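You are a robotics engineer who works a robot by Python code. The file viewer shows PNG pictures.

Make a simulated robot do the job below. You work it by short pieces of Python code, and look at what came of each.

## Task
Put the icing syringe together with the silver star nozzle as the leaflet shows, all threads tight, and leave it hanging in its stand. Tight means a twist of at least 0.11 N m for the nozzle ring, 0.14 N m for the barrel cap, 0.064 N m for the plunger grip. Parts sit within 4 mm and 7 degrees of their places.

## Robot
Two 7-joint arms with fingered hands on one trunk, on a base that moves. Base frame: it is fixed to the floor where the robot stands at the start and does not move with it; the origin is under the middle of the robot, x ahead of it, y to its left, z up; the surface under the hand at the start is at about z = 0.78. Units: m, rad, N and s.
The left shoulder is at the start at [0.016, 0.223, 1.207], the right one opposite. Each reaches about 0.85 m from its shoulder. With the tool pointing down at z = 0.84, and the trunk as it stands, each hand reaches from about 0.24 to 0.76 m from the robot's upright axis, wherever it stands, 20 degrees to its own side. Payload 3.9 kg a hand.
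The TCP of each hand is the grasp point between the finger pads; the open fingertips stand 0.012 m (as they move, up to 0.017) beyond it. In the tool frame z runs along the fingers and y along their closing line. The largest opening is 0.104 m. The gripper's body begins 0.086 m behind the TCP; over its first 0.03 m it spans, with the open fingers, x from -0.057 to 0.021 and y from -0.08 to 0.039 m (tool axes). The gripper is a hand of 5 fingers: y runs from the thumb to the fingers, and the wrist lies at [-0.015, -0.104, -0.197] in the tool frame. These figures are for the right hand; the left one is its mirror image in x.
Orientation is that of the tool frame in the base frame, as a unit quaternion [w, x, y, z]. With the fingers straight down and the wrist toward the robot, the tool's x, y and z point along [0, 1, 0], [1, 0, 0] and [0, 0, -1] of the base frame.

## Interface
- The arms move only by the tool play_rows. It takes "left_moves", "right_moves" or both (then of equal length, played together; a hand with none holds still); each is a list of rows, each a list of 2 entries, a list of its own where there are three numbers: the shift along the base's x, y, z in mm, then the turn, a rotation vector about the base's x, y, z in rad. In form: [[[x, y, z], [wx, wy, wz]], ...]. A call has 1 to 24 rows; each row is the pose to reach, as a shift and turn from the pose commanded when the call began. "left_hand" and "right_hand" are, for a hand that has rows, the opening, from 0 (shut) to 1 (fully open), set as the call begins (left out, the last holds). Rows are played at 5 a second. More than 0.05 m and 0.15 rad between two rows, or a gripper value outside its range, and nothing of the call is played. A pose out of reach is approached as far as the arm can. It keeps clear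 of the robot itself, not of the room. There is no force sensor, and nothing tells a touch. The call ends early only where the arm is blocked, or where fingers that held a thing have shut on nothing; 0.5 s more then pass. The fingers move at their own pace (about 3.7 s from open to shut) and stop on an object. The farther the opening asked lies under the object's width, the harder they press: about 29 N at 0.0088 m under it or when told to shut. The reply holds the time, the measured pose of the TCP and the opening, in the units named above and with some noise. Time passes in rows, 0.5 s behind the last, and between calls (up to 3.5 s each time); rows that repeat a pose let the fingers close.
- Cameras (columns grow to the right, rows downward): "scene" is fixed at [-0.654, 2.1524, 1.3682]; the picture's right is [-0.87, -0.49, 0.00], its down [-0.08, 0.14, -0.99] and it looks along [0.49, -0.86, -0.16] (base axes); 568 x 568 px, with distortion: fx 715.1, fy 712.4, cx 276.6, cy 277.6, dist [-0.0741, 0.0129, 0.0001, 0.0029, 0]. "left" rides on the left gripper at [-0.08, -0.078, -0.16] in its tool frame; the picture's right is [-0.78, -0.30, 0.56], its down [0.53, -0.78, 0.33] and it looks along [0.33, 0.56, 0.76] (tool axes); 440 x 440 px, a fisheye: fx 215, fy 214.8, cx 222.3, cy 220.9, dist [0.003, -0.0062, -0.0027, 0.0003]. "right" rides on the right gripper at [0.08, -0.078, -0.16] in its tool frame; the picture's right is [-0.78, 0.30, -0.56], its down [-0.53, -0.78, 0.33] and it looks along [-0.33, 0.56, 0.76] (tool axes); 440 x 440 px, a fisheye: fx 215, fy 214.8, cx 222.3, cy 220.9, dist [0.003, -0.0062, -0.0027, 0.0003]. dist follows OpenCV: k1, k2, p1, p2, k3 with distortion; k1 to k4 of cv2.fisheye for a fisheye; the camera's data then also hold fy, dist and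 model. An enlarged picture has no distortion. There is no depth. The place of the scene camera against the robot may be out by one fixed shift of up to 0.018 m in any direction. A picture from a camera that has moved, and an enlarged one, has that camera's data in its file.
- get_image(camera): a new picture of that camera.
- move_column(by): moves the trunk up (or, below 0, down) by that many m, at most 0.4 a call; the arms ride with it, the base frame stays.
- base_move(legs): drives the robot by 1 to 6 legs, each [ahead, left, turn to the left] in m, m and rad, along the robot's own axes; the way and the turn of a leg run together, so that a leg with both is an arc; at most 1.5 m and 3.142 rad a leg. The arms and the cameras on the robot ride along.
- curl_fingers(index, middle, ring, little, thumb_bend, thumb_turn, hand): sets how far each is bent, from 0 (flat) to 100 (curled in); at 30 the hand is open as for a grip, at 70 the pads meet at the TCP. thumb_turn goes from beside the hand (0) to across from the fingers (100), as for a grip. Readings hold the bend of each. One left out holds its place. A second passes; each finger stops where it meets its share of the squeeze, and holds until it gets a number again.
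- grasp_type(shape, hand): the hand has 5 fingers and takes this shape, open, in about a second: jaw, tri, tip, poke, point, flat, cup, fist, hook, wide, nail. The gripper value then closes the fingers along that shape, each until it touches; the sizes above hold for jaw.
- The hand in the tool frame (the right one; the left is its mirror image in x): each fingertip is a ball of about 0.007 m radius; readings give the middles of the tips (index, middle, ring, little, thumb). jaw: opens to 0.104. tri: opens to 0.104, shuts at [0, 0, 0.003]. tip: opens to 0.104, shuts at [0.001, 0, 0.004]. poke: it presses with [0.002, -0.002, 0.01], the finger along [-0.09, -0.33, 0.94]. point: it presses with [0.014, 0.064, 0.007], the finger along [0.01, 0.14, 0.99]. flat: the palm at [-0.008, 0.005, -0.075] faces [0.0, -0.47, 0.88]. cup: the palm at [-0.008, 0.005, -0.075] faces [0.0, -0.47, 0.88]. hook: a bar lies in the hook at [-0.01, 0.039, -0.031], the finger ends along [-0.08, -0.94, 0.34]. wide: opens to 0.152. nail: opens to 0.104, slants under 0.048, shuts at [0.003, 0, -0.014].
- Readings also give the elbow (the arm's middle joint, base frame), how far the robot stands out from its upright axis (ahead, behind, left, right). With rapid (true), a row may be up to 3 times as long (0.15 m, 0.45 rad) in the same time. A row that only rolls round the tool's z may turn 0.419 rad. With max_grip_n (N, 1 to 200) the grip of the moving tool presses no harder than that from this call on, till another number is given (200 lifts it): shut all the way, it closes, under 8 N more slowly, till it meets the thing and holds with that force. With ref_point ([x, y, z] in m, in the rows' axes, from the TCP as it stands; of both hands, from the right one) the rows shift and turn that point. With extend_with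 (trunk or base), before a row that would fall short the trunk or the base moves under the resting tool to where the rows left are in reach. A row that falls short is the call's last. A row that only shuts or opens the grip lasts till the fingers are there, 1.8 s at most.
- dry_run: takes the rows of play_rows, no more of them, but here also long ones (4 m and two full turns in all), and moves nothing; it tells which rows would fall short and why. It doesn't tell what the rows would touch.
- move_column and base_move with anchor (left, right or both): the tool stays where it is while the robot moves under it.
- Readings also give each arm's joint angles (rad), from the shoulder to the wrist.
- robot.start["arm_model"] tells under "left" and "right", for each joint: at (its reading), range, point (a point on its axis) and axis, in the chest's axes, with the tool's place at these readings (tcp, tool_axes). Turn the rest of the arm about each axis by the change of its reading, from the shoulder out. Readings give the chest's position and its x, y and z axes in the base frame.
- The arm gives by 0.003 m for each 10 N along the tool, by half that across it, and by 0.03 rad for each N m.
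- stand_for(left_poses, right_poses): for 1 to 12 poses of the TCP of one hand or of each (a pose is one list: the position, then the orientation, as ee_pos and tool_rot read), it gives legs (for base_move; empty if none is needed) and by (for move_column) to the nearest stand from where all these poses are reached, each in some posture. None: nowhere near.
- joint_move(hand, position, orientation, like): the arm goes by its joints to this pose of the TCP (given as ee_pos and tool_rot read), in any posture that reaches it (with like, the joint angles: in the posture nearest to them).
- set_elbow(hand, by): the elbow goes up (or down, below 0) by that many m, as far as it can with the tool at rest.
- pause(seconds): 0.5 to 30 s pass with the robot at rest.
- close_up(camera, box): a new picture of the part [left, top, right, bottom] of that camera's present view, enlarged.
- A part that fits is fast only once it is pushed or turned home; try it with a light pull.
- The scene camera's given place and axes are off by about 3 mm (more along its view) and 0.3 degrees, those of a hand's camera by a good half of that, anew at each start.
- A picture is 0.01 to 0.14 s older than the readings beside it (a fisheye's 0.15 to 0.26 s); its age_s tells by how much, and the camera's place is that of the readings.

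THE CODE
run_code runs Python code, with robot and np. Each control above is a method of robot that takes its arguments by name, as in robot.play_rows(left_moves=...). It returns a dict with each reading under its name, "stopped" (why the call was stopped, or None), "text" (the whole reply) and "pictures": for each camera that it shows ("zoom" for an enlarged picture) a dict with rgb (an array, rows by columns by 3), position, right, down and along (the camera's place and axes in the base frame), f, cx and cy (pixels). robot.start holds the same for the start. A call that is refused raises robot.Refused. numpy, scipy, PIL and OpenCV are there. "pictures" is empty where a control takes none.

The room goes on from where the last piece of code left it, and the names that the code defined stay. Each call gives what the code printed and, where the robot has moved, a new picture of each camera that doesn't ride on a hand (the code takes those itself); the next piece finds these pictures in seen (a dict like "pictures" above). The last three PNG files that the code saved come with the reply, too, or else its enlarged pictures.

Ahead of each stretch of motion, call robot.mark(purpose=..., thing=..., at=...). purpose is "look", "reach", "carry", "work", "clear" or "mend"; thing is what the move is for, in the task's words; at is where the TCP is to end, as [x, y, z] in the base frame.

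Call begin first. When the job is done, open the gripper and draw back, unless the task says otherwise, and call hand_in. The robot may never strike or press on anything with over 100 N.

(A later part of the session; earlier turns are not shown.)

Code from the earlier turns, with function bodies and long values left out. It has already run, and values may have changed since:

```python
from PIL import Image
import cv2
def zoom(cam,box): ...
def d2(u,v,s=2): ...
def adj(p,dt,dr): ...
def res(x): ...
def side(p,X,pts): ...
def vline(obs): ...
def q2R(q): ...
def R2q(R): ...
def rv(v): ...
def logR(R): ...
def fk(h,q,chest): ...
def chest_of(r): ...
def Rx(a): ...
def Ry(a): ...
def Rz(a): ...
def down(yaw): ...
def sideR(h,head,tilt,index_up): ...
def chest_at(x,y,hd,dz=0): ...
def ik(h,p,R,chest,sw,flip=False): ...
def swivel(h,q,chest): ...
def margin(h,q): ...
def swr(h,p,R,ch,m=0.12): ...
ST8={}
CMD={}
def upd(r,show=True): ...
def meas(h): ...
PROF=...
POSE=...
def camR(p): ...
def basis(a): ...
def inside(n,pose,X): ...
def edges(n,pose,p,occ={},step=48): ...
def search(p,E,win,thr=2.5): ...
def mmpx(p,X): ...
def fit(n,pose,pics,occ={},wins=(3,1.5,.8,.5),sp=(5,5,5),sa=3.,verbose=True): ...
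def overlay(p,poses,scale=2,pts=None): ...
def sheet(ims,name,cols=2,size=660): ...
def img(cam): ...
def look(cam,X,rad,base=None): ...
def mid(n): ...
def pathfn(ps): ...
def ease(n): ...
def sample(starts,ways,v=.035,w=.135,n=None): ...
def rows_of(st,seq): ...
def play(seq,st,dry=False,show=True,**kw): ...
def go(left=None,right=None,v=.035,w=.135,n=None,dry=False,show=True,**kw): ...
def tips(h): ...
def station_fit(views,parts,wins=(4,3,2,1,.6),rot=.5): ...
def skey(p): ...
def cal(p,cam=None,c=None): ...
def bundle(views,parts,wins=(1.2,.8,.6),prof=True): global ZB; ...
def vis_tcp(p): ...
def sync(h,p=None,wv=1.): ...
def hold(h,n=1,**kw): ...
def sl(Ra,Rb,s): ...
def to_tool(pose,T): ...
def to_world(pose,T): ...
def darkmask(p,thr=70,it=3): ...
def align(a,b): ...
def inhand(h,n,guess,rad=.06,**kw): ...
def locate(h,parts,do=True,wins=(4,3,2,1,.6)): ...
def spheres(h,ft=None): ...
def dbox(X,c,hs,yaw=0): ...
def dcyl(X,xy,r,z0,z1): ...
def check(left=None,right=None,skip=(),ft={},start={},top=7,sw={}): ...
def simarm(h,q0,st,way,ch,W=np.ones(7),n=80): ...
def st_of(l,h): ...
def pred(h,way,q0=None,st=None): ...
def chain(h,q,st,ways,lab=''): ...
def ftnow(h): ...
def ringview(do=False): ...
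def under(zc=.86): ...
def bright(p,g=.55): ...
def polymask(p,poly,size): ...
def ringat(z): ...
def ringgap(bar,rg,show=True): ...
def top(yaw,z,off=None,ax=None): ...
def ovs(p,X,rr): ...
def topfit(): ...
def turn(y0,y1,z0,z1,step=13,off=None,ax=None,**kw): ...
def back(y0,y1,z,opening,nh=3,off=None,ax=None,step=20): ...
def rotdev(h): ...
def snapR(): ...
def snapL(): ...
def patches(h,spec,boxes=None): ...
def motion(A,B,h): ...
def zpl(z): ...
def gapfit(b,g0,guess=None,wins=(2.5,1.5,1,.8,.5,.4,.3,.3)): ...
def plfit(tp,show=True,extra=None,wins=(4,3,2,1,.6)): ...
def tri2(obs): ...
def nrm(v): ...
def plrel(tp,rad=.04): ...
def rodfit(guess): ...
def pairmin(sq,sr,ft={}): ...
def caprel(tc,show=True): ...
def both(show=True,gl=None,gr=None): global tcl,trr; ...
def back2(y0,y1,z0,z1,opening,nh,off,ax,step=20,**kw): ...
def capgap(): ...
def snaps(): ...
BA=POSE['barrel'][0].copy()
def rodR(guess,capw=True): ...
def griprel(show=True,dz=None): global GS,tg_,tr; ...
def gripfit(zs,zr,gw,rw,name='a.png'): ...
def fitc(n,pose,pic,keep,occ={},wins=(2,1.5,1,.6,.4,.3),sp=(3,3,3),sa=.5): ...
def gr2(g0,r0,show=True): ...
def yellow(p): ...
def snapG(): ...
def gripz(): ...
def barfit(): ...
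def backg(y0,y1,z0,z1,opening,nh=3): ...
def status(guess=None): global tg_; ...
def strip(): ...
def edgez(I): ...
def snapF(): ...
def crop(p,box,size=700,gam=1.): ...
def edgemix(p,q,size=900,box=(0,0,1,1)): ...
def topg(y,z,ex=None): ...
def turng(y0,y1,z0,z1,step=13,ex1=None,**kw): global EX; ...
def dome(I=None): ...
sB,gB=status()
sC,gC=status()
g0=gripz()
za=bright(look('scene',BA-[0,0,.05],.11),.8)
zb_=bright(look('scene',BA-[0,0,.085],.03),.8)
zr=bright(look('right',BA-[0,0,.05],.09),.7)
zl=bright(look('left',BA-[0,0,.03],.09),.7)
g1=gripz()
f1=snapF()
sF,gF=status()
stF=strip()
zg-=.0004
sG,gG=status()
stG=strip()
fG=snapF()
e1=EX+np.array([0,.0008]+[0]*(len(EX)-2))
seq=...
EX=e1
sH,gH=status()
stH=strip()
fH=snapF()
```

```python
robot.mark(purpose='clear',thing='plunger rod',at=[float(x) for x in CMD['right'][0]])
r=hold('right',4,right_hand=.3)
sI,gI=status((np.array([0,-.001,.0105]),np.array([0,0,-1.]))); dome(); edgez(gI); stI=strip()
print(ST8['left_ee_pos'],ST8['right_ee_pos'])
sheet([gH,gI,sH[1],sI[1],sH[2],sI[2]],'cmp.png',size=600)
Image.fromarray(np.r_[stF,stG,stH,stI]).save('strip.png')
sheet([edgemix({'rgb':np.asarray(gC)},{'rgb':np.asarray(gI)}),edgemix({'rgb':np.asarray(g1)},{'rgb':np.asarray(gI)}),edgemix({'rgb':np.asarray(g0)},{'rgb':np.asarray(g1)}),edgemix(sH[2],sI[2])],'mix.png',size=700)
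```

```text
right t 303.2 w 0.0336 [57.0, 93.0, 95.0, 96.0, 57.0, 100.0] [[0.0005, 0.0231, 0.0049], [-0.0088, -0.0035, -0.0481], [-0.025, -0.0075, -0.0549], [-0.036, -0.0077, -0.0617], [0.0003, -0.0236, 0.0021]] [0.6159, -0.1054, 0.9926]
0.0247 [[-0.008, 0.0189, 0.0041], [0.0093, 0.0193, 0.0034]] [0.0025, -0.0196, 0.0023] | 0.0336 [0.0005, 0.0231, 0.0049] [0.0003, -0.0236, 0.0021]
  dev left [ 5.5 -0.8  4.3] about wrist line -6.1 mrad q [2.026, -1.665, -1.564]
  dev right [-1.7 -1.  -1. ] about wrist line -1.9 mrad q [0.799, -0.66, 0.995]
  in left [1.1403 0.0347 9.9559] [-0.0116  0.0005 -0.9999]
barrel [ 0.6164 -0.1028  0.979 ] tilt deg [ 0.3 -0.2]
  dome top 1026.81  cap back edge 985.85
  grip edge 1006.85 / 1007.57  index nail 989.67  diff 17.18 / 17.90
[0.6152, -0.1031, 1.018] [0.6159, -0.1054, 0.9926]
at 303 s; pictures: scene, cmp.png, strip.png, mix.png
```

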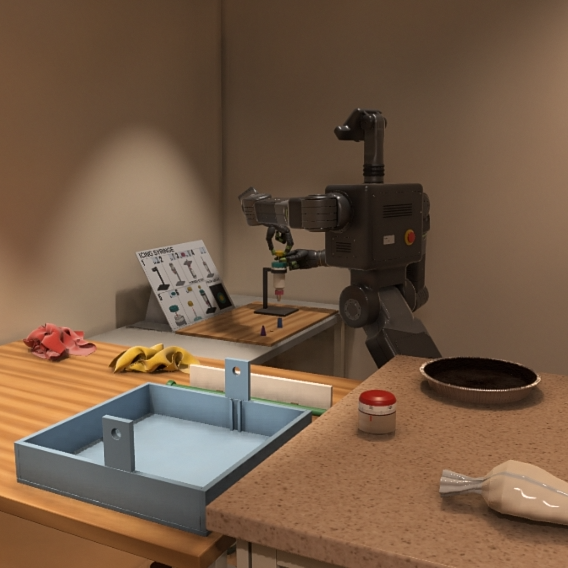

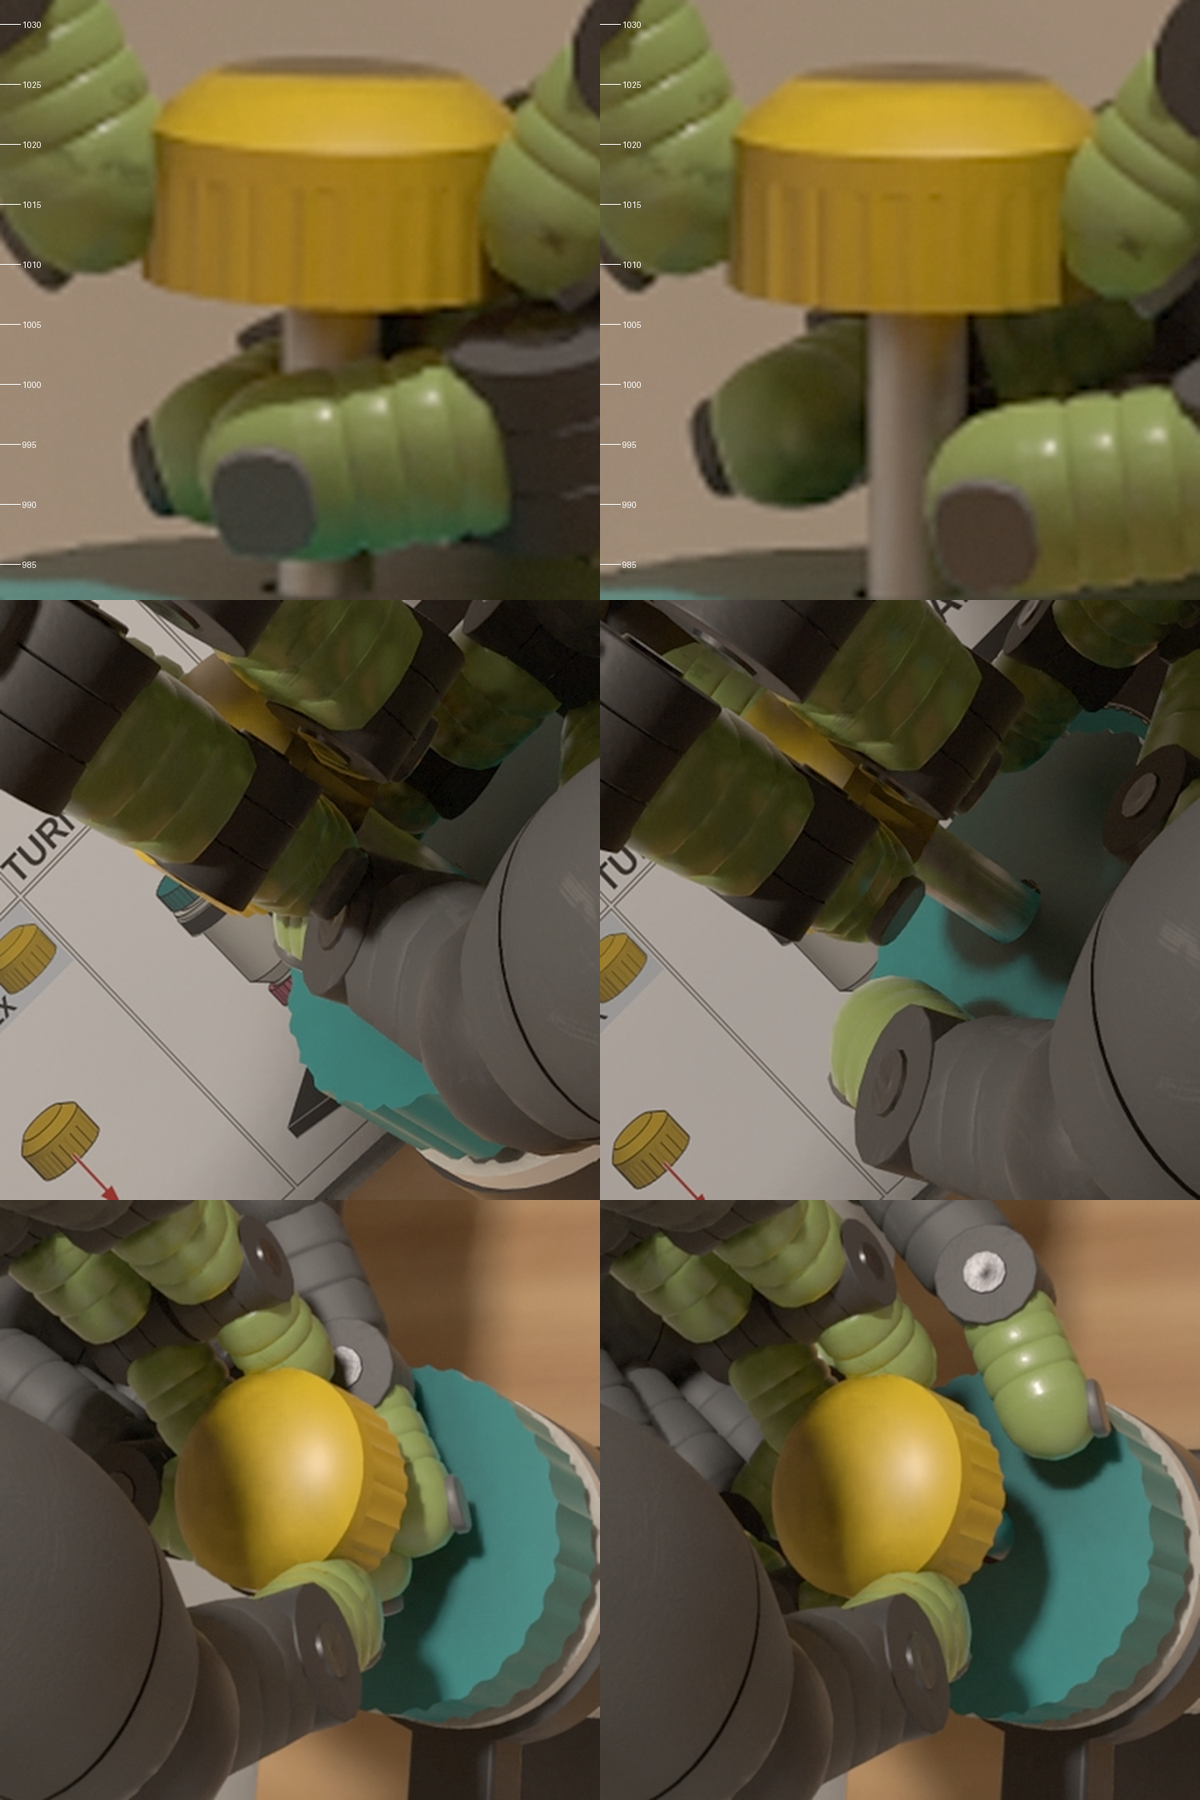

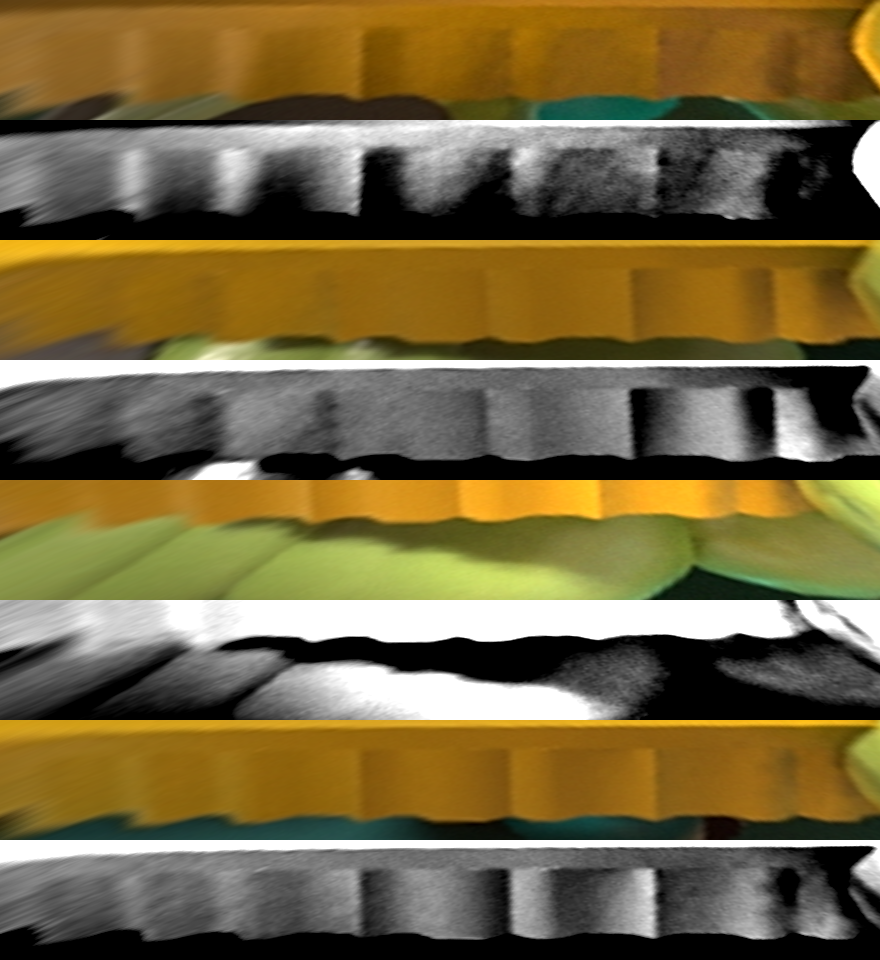

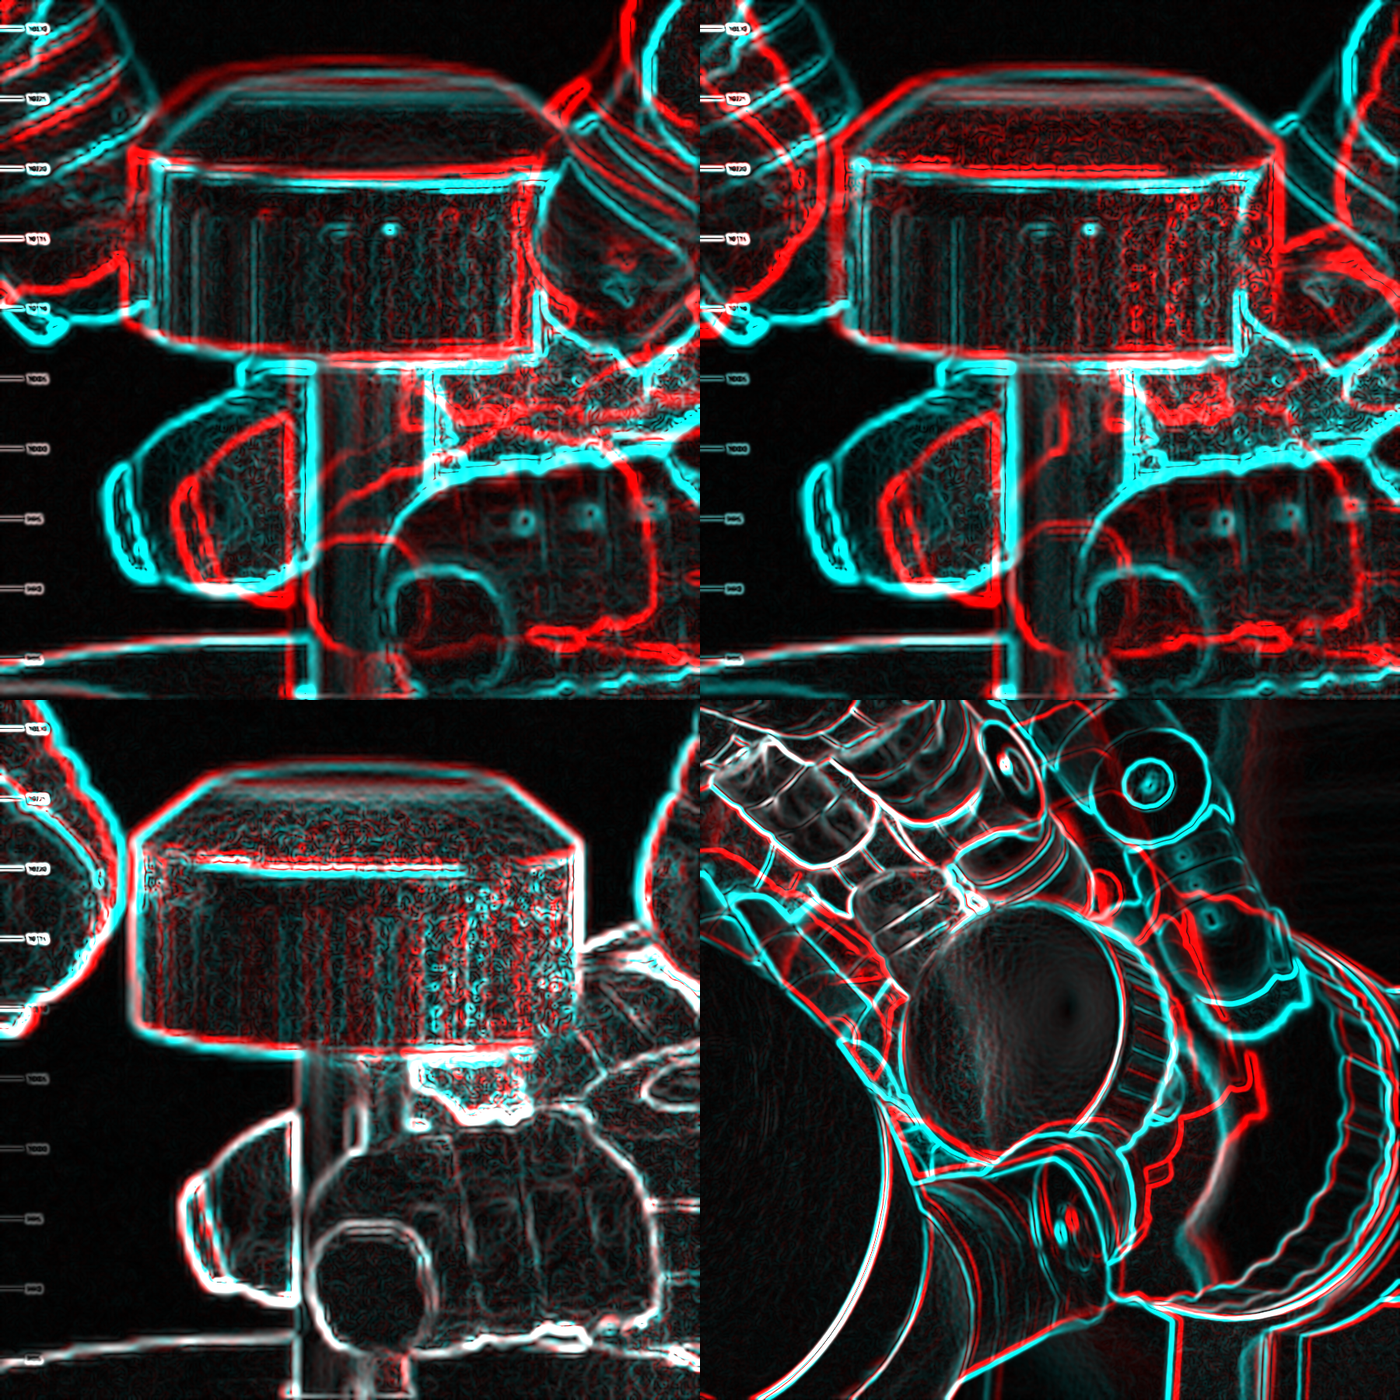

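```python
robot.mark(purpose='clear',thing='plunger grip',at=[float(x) for x in topg(-150,zg+.001)[0]])
seq=[topg(-150,zg-.004),topg(-150,zg-.002),topg(-150,zg-.0005),topg(-150,zg+.001)]
r=play({'left':seq},{'left':CMD['left']},left_hand=.42)
g2=gripz(); dome(); edgez(g2); ob=barfit()
def rim(I):
    a=cv2.GaussianBlur(np.asarray(I).astype(float),(0,0),1.2); y=(a[...,0]-a[...,2])/(a[...,0]+1)
    row=y[230:300].mean(0); xs=np.where(row[100:700]>.55)[0]+100
    return xs.min(),xs.max()
for nm,I in(('g0',g0),('g1',g1),('gC',gC),('gI',gI),('g2',g2)): print(nm,end=' '); dome(I)
sheet([g1,g2,edgemix({'rgb':np.asarray(g1)},{'rgb':np.asarray(g2)}),edgemix({'rgb':np.asarray(gC)},{'rgb':np.asarray(g2)})],'mix.png',size=750)
```

```text
L [0.6163, -0.1035, 1.0202] w 0.0446 q [1.555, -0.147, -1.37, 0.56, 2.025, -1.674, -1.567] el [0.5302, 0.1788, 1.1959] sw 79
R [0.6159, -0.1054, 0.9925] w 0.0336 q [0.077, 0.218, -0.113, 2.018, 0.799, -0.66, 0.995] el [0.1325, -0.1689, 0.8838] sw 15
  left err mm [ 0.2 -2.  -3.4] deg [0.31 0.08 0.1 ] rows 4
  dome top 1026.78  cap back edge 985.86
  grip edge 1006.93 / 1007.55  index nail 989.59  diff 17.34 / 17.96
barrel [ 0.6164 -0.1028  0.979 ] tilt deg [ 0.2 -0.3]
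g0   dome top 1027.82  cap back edge 986.13
g1   dome top 1027.34  cap back edge 986.13
gC   dome top 1027.83  cap back edge 986.22
gI   dome top 1026.81  cap back edge 985.86
g2   dome top 1026.78  cap back edge 985.85
at 305 s; pictures: scene, mix.png
```

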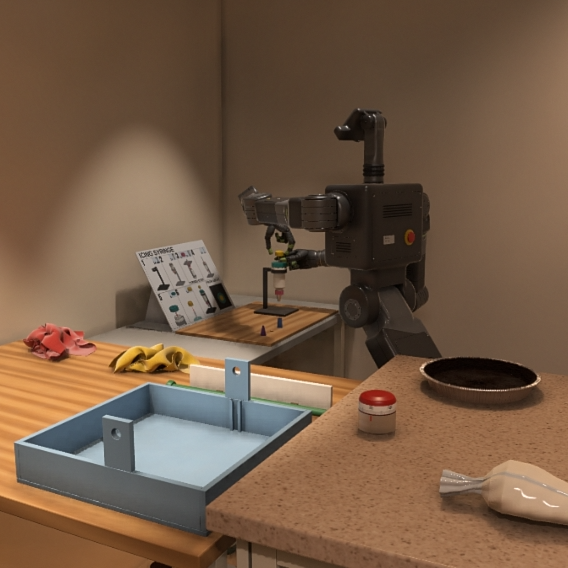

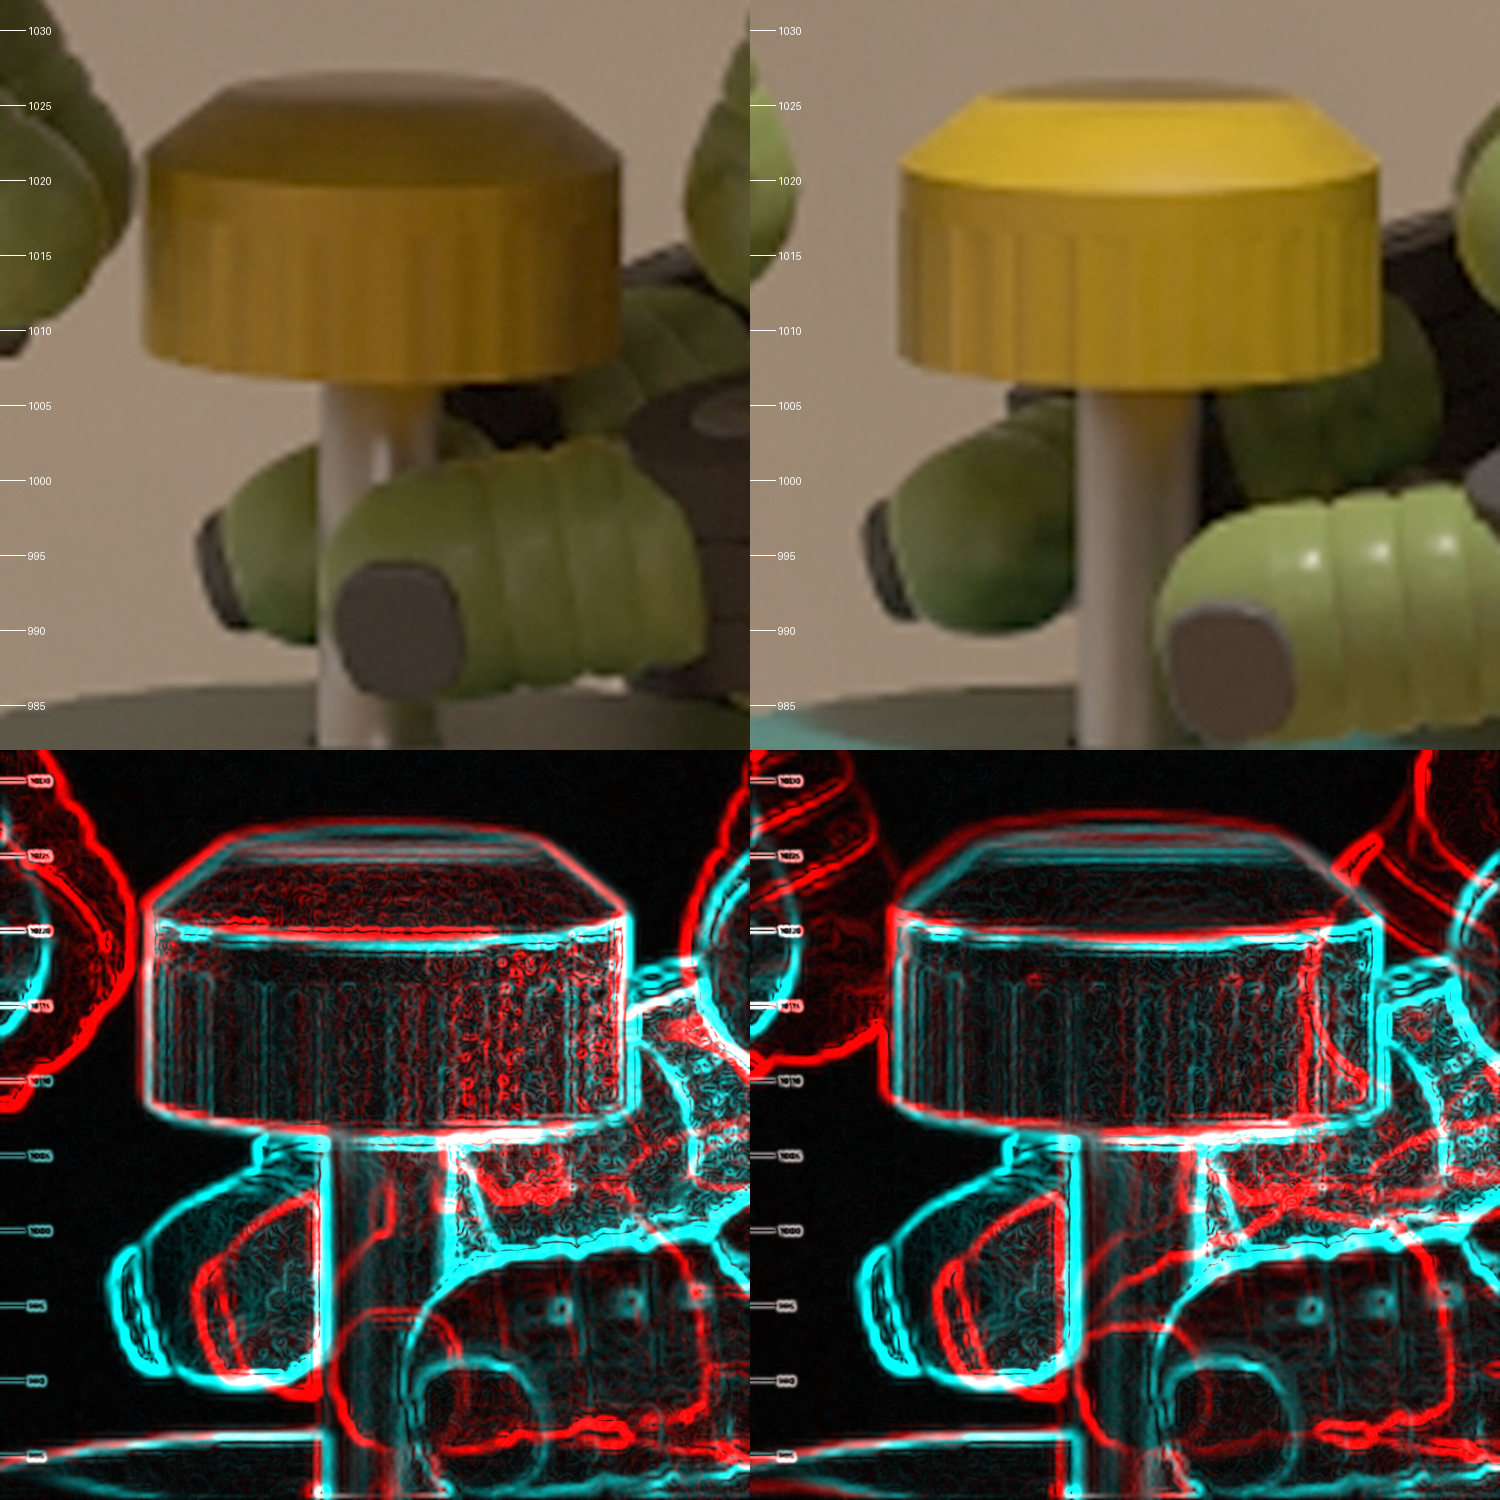

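```python
zg=1.0222
pR,RR=CMD['right']; pR2=pR+np.array([-.0008,-.0006,-.0003])
robot.mark(purpose='work',thing='plunger grip',at=[float(x) for x in topg(-75,zg)[0]])
ts=ease(6)
r=play({'left':[topg(-150+75*t,zg+.0014*(1-t)) for t in ts],'right':[(pR+(pR2-pR)*min(1,2*t),RR) for t in ts]},{'left':CMD['left'],'right':CMD['right']},right_hand=0,left_hand=.34,max_grip_n=200)
sJ,gJ=status(); dome(); edgez(gJ)
sheet([g1,gJ,sJ[1],sJ[2]],'cmp.png',size=700)
```

```text
L [0.6177, -0.1027, 1.0205] w 0.0368 q [1.716, 0.251, -1.707, 1.492, 1.536, -0.848, 0.274] el [0.5668, 0.2993, 1.2444] sw 100
R [0.6145, -0.1063, 0.9907] w 0.0034 q [0.075, 0.222, -0.113, 2.014, 0.803, -0.656, 0.993] el [0.1315, -0.1729, 0.8872] sw 15
  left err mm [ 1.8 -0.7 -1.7] deg [0.21 0.14 0.06] rows 6
  right err mm [ 0.4 -0.8 -1.7] deg [-0.07  0.17 -0.15] rows 6
0.0368 [[-0.0091, 0.0247, 0.0035], [0.009, 0.0251, 0.0047]] [0.0, -0.0266, 0.0026] | 0.0034 [0.002, 0.0066, 0.0045] [-0.0001, -0.0106, 0.0028]
  dev left [ 5.3 -0.1 -2.9] about wrist line 2.9 mrad q [1.536, -0.848, 0.274]
  dev right [-2.2 -0.3 -0.7] about wrist line -2.0 mrad q [0.803, -0.656, 0.993]
  in left [ 0.4743 -0.208  12.9281] [-0.0036 -0.0138 -0.9999]
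barrel [ 0.6164 -0.1027  0.979 ] tilt deg [ 0.2 -0.3]
  dome top 1027.11  cap back edge 985.85
  grip edge 1010.31 / 1007.52  index nail 989.98  diff 20.34 / 17.54
at 307 s; pictures: scene, cmp.png
```

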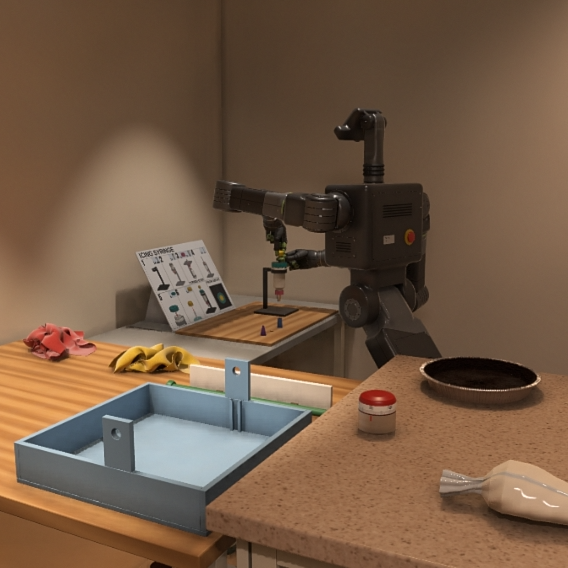

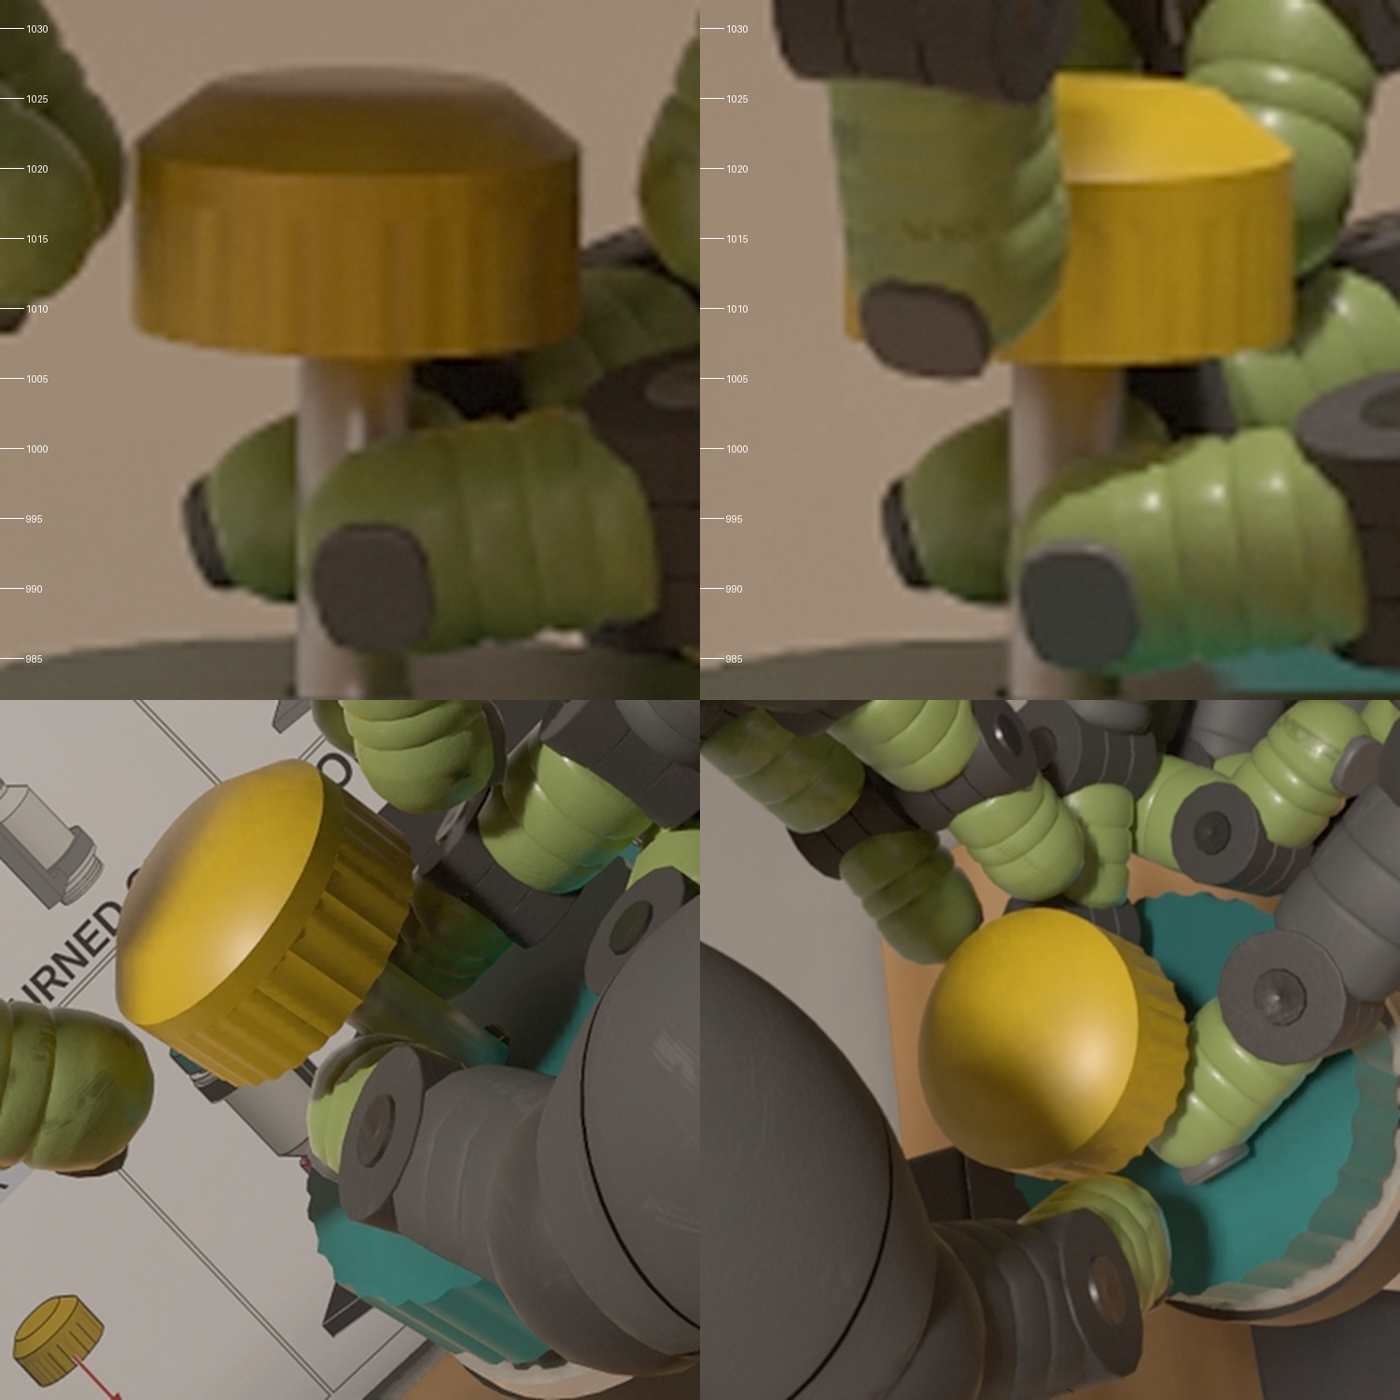

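```python
r=hold('left',3,left_hand=0,max_grip_n=12)
sK,gK=status(); stK=strip(); fK=snapF()
print(ST8['left_ee_pos'],ST8['right_ee_pos'])
sheet([gJ,gK,sK[1],sK[2]],'cmp.png',size=700)
```

```text
left t 308.7 w 0.0226 [61.0, 62.0, 100.0, 100.0, 59.0, 100.0] [[-0.0096, 0.0175, 0.0048], [0.0078, 0.0177, 0.0044], [0.0252, -0.0058, -0.0638], [0.0353, -0.0074, -0.0681], [0.0002, -0.0207, 0.0036]] [0.6177, -0.103, 1.0209]
0.0226 [[-0.0096, 0.0175, 0.0048], [0.0078, 0.0177, 0.0044]] [0.0002, -0.0207, 0.0036] | 0.0017 [0.0008, 0.006, 0.0043] [-0.0001, -0.0081, 0.0016]
  dev left [ 4.8  0.  -4. ] about wrist line 3.8 mrad q [1.538, -0.85, 0.271]
  dev right [-1.7 -0.6 -1. ] about wrist line -1.8 mrad q [0.803, -0.656, 0.993]
  in left [ 0.0345 -0.8449 12.8503] [-0.0173 -0.0139 -0.9998]
barrel [ 0.6165 -0.1027  0.979 ] tilt deg [ 0.2 -0.3]
[0.6177, -0.103, 1.0209] [0.6144, -0.106, 0.9911]
at 309 s; pictures: scene, cmp.png
```

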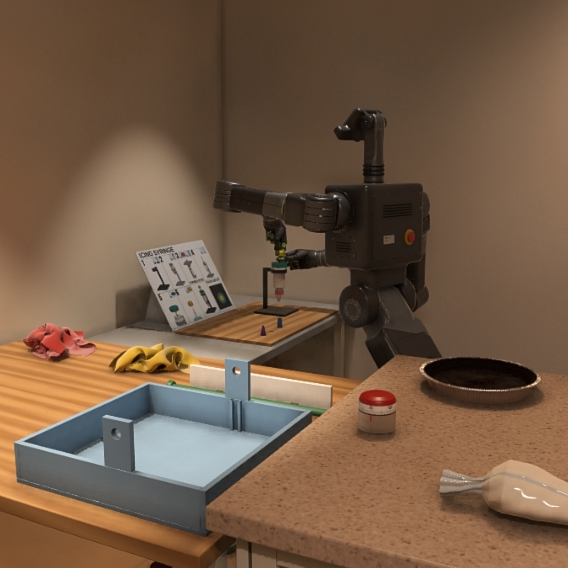

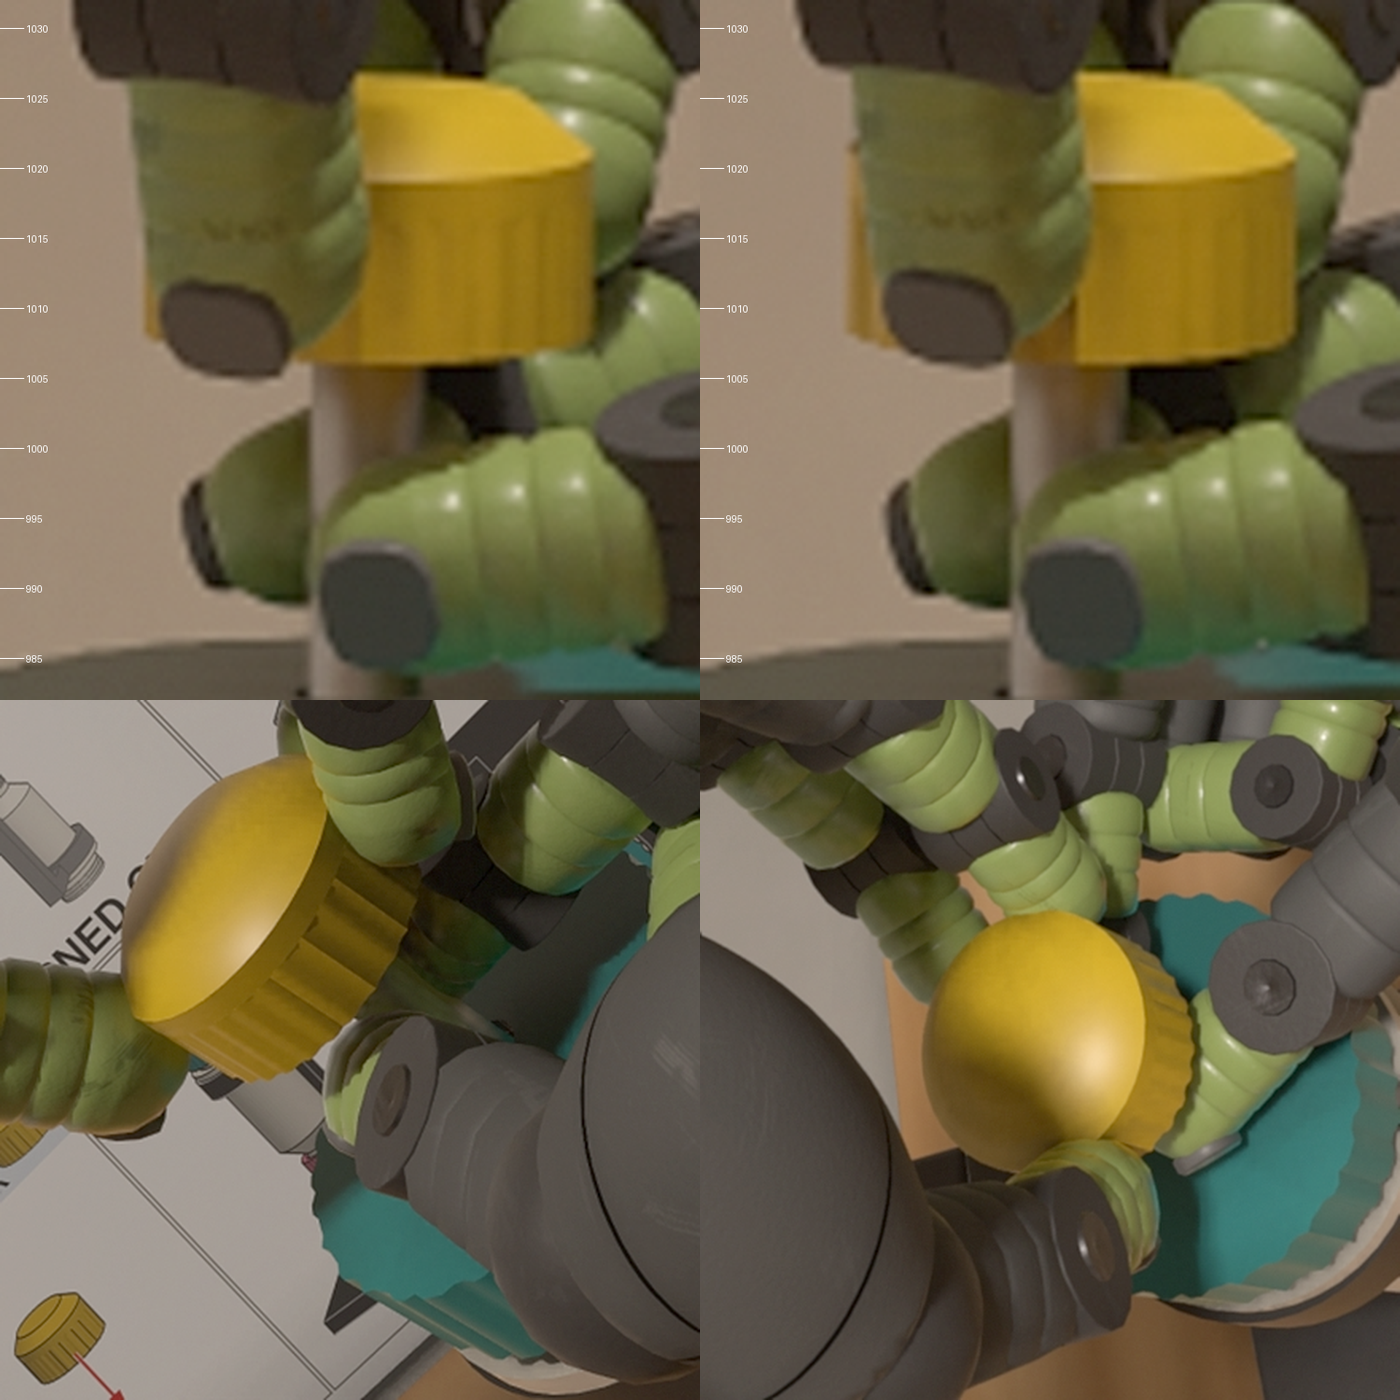

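```python
robot.mark(purpose='work',thing='plunger grip',at=[float(x) for x in topg(-115,zg)[0]])
r=turng(-75,-115,zg,zg,step=10)
sL,gL=status(); dome(); stL=strip(); fL=snapF()
print(ST8['left_ee_pos'],ST8['right_ee_pos'])
sheet([gK,gL,sK[1],sL[1],sK[2],sL[2]],'cmp.png',size=600)
Image.fromarray(np.r_[stK,stL]).save('strip.png')
sheet([edgemix({'rgb':np.asarray(gK)},{'rgb':np.asarray(gL)}),edgemix(sK[1],sL[1]),edgemix(fK,fL),edgemix(sK[2],sL[2])],'mix.png',size=700)
```

```text
L [0.6152, -0.1032, 1.0196] w 0.0235 q [1.562, 0.147, -1.48, 1.129, 1.972, -1.171, -0.824] el [0.565, 0.2676, 1.1973] sw 85
R [0.6172, -0.1033, 0.9922] w 0.0011 q [0.077, 0.213, -0.117, 2.016, 0.794, -0.658, 0.995] el [0.1338, -0.1705, 0.8903] sw 15
  left err mm [-0.8 -1.4 -2.6] deg [-0.04  0.36 -0.29] rows 5
0.0235 [[-0.0093, 0.018, 0.0049], [0.0088, 0.0186, 0.0038]] [-0.0011, -0.02, 0.0017] | 0.0011 [0.0018, 0.0044, 0.0044] [0.0007, -0.0079, 0.0017]
  dev left [ 1.6  6.3 -4.6] about wrist line 1.2 mrad q [1.972, -1.171, -0.824]
  dev right [0.  0.9 0.3] about wrist line 0.4 mrad q [0.794, -0.658, 0.995]
  in left [ 0.1546  0.5692 13.0956] [-0.0281 -0.0091 -0.9996]
barrel [ 0.6154 -0.102   0.9799] tilt deg [ 1.7 -0.6]
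  dome top 1027.93  cap back edge 987.40
[0.6152, -0.1032, 1.0196] [0.6172, -0.1033, 0.9922]
at 310 s; pictures: scene, cmp.png, strip.png, mix.png
```

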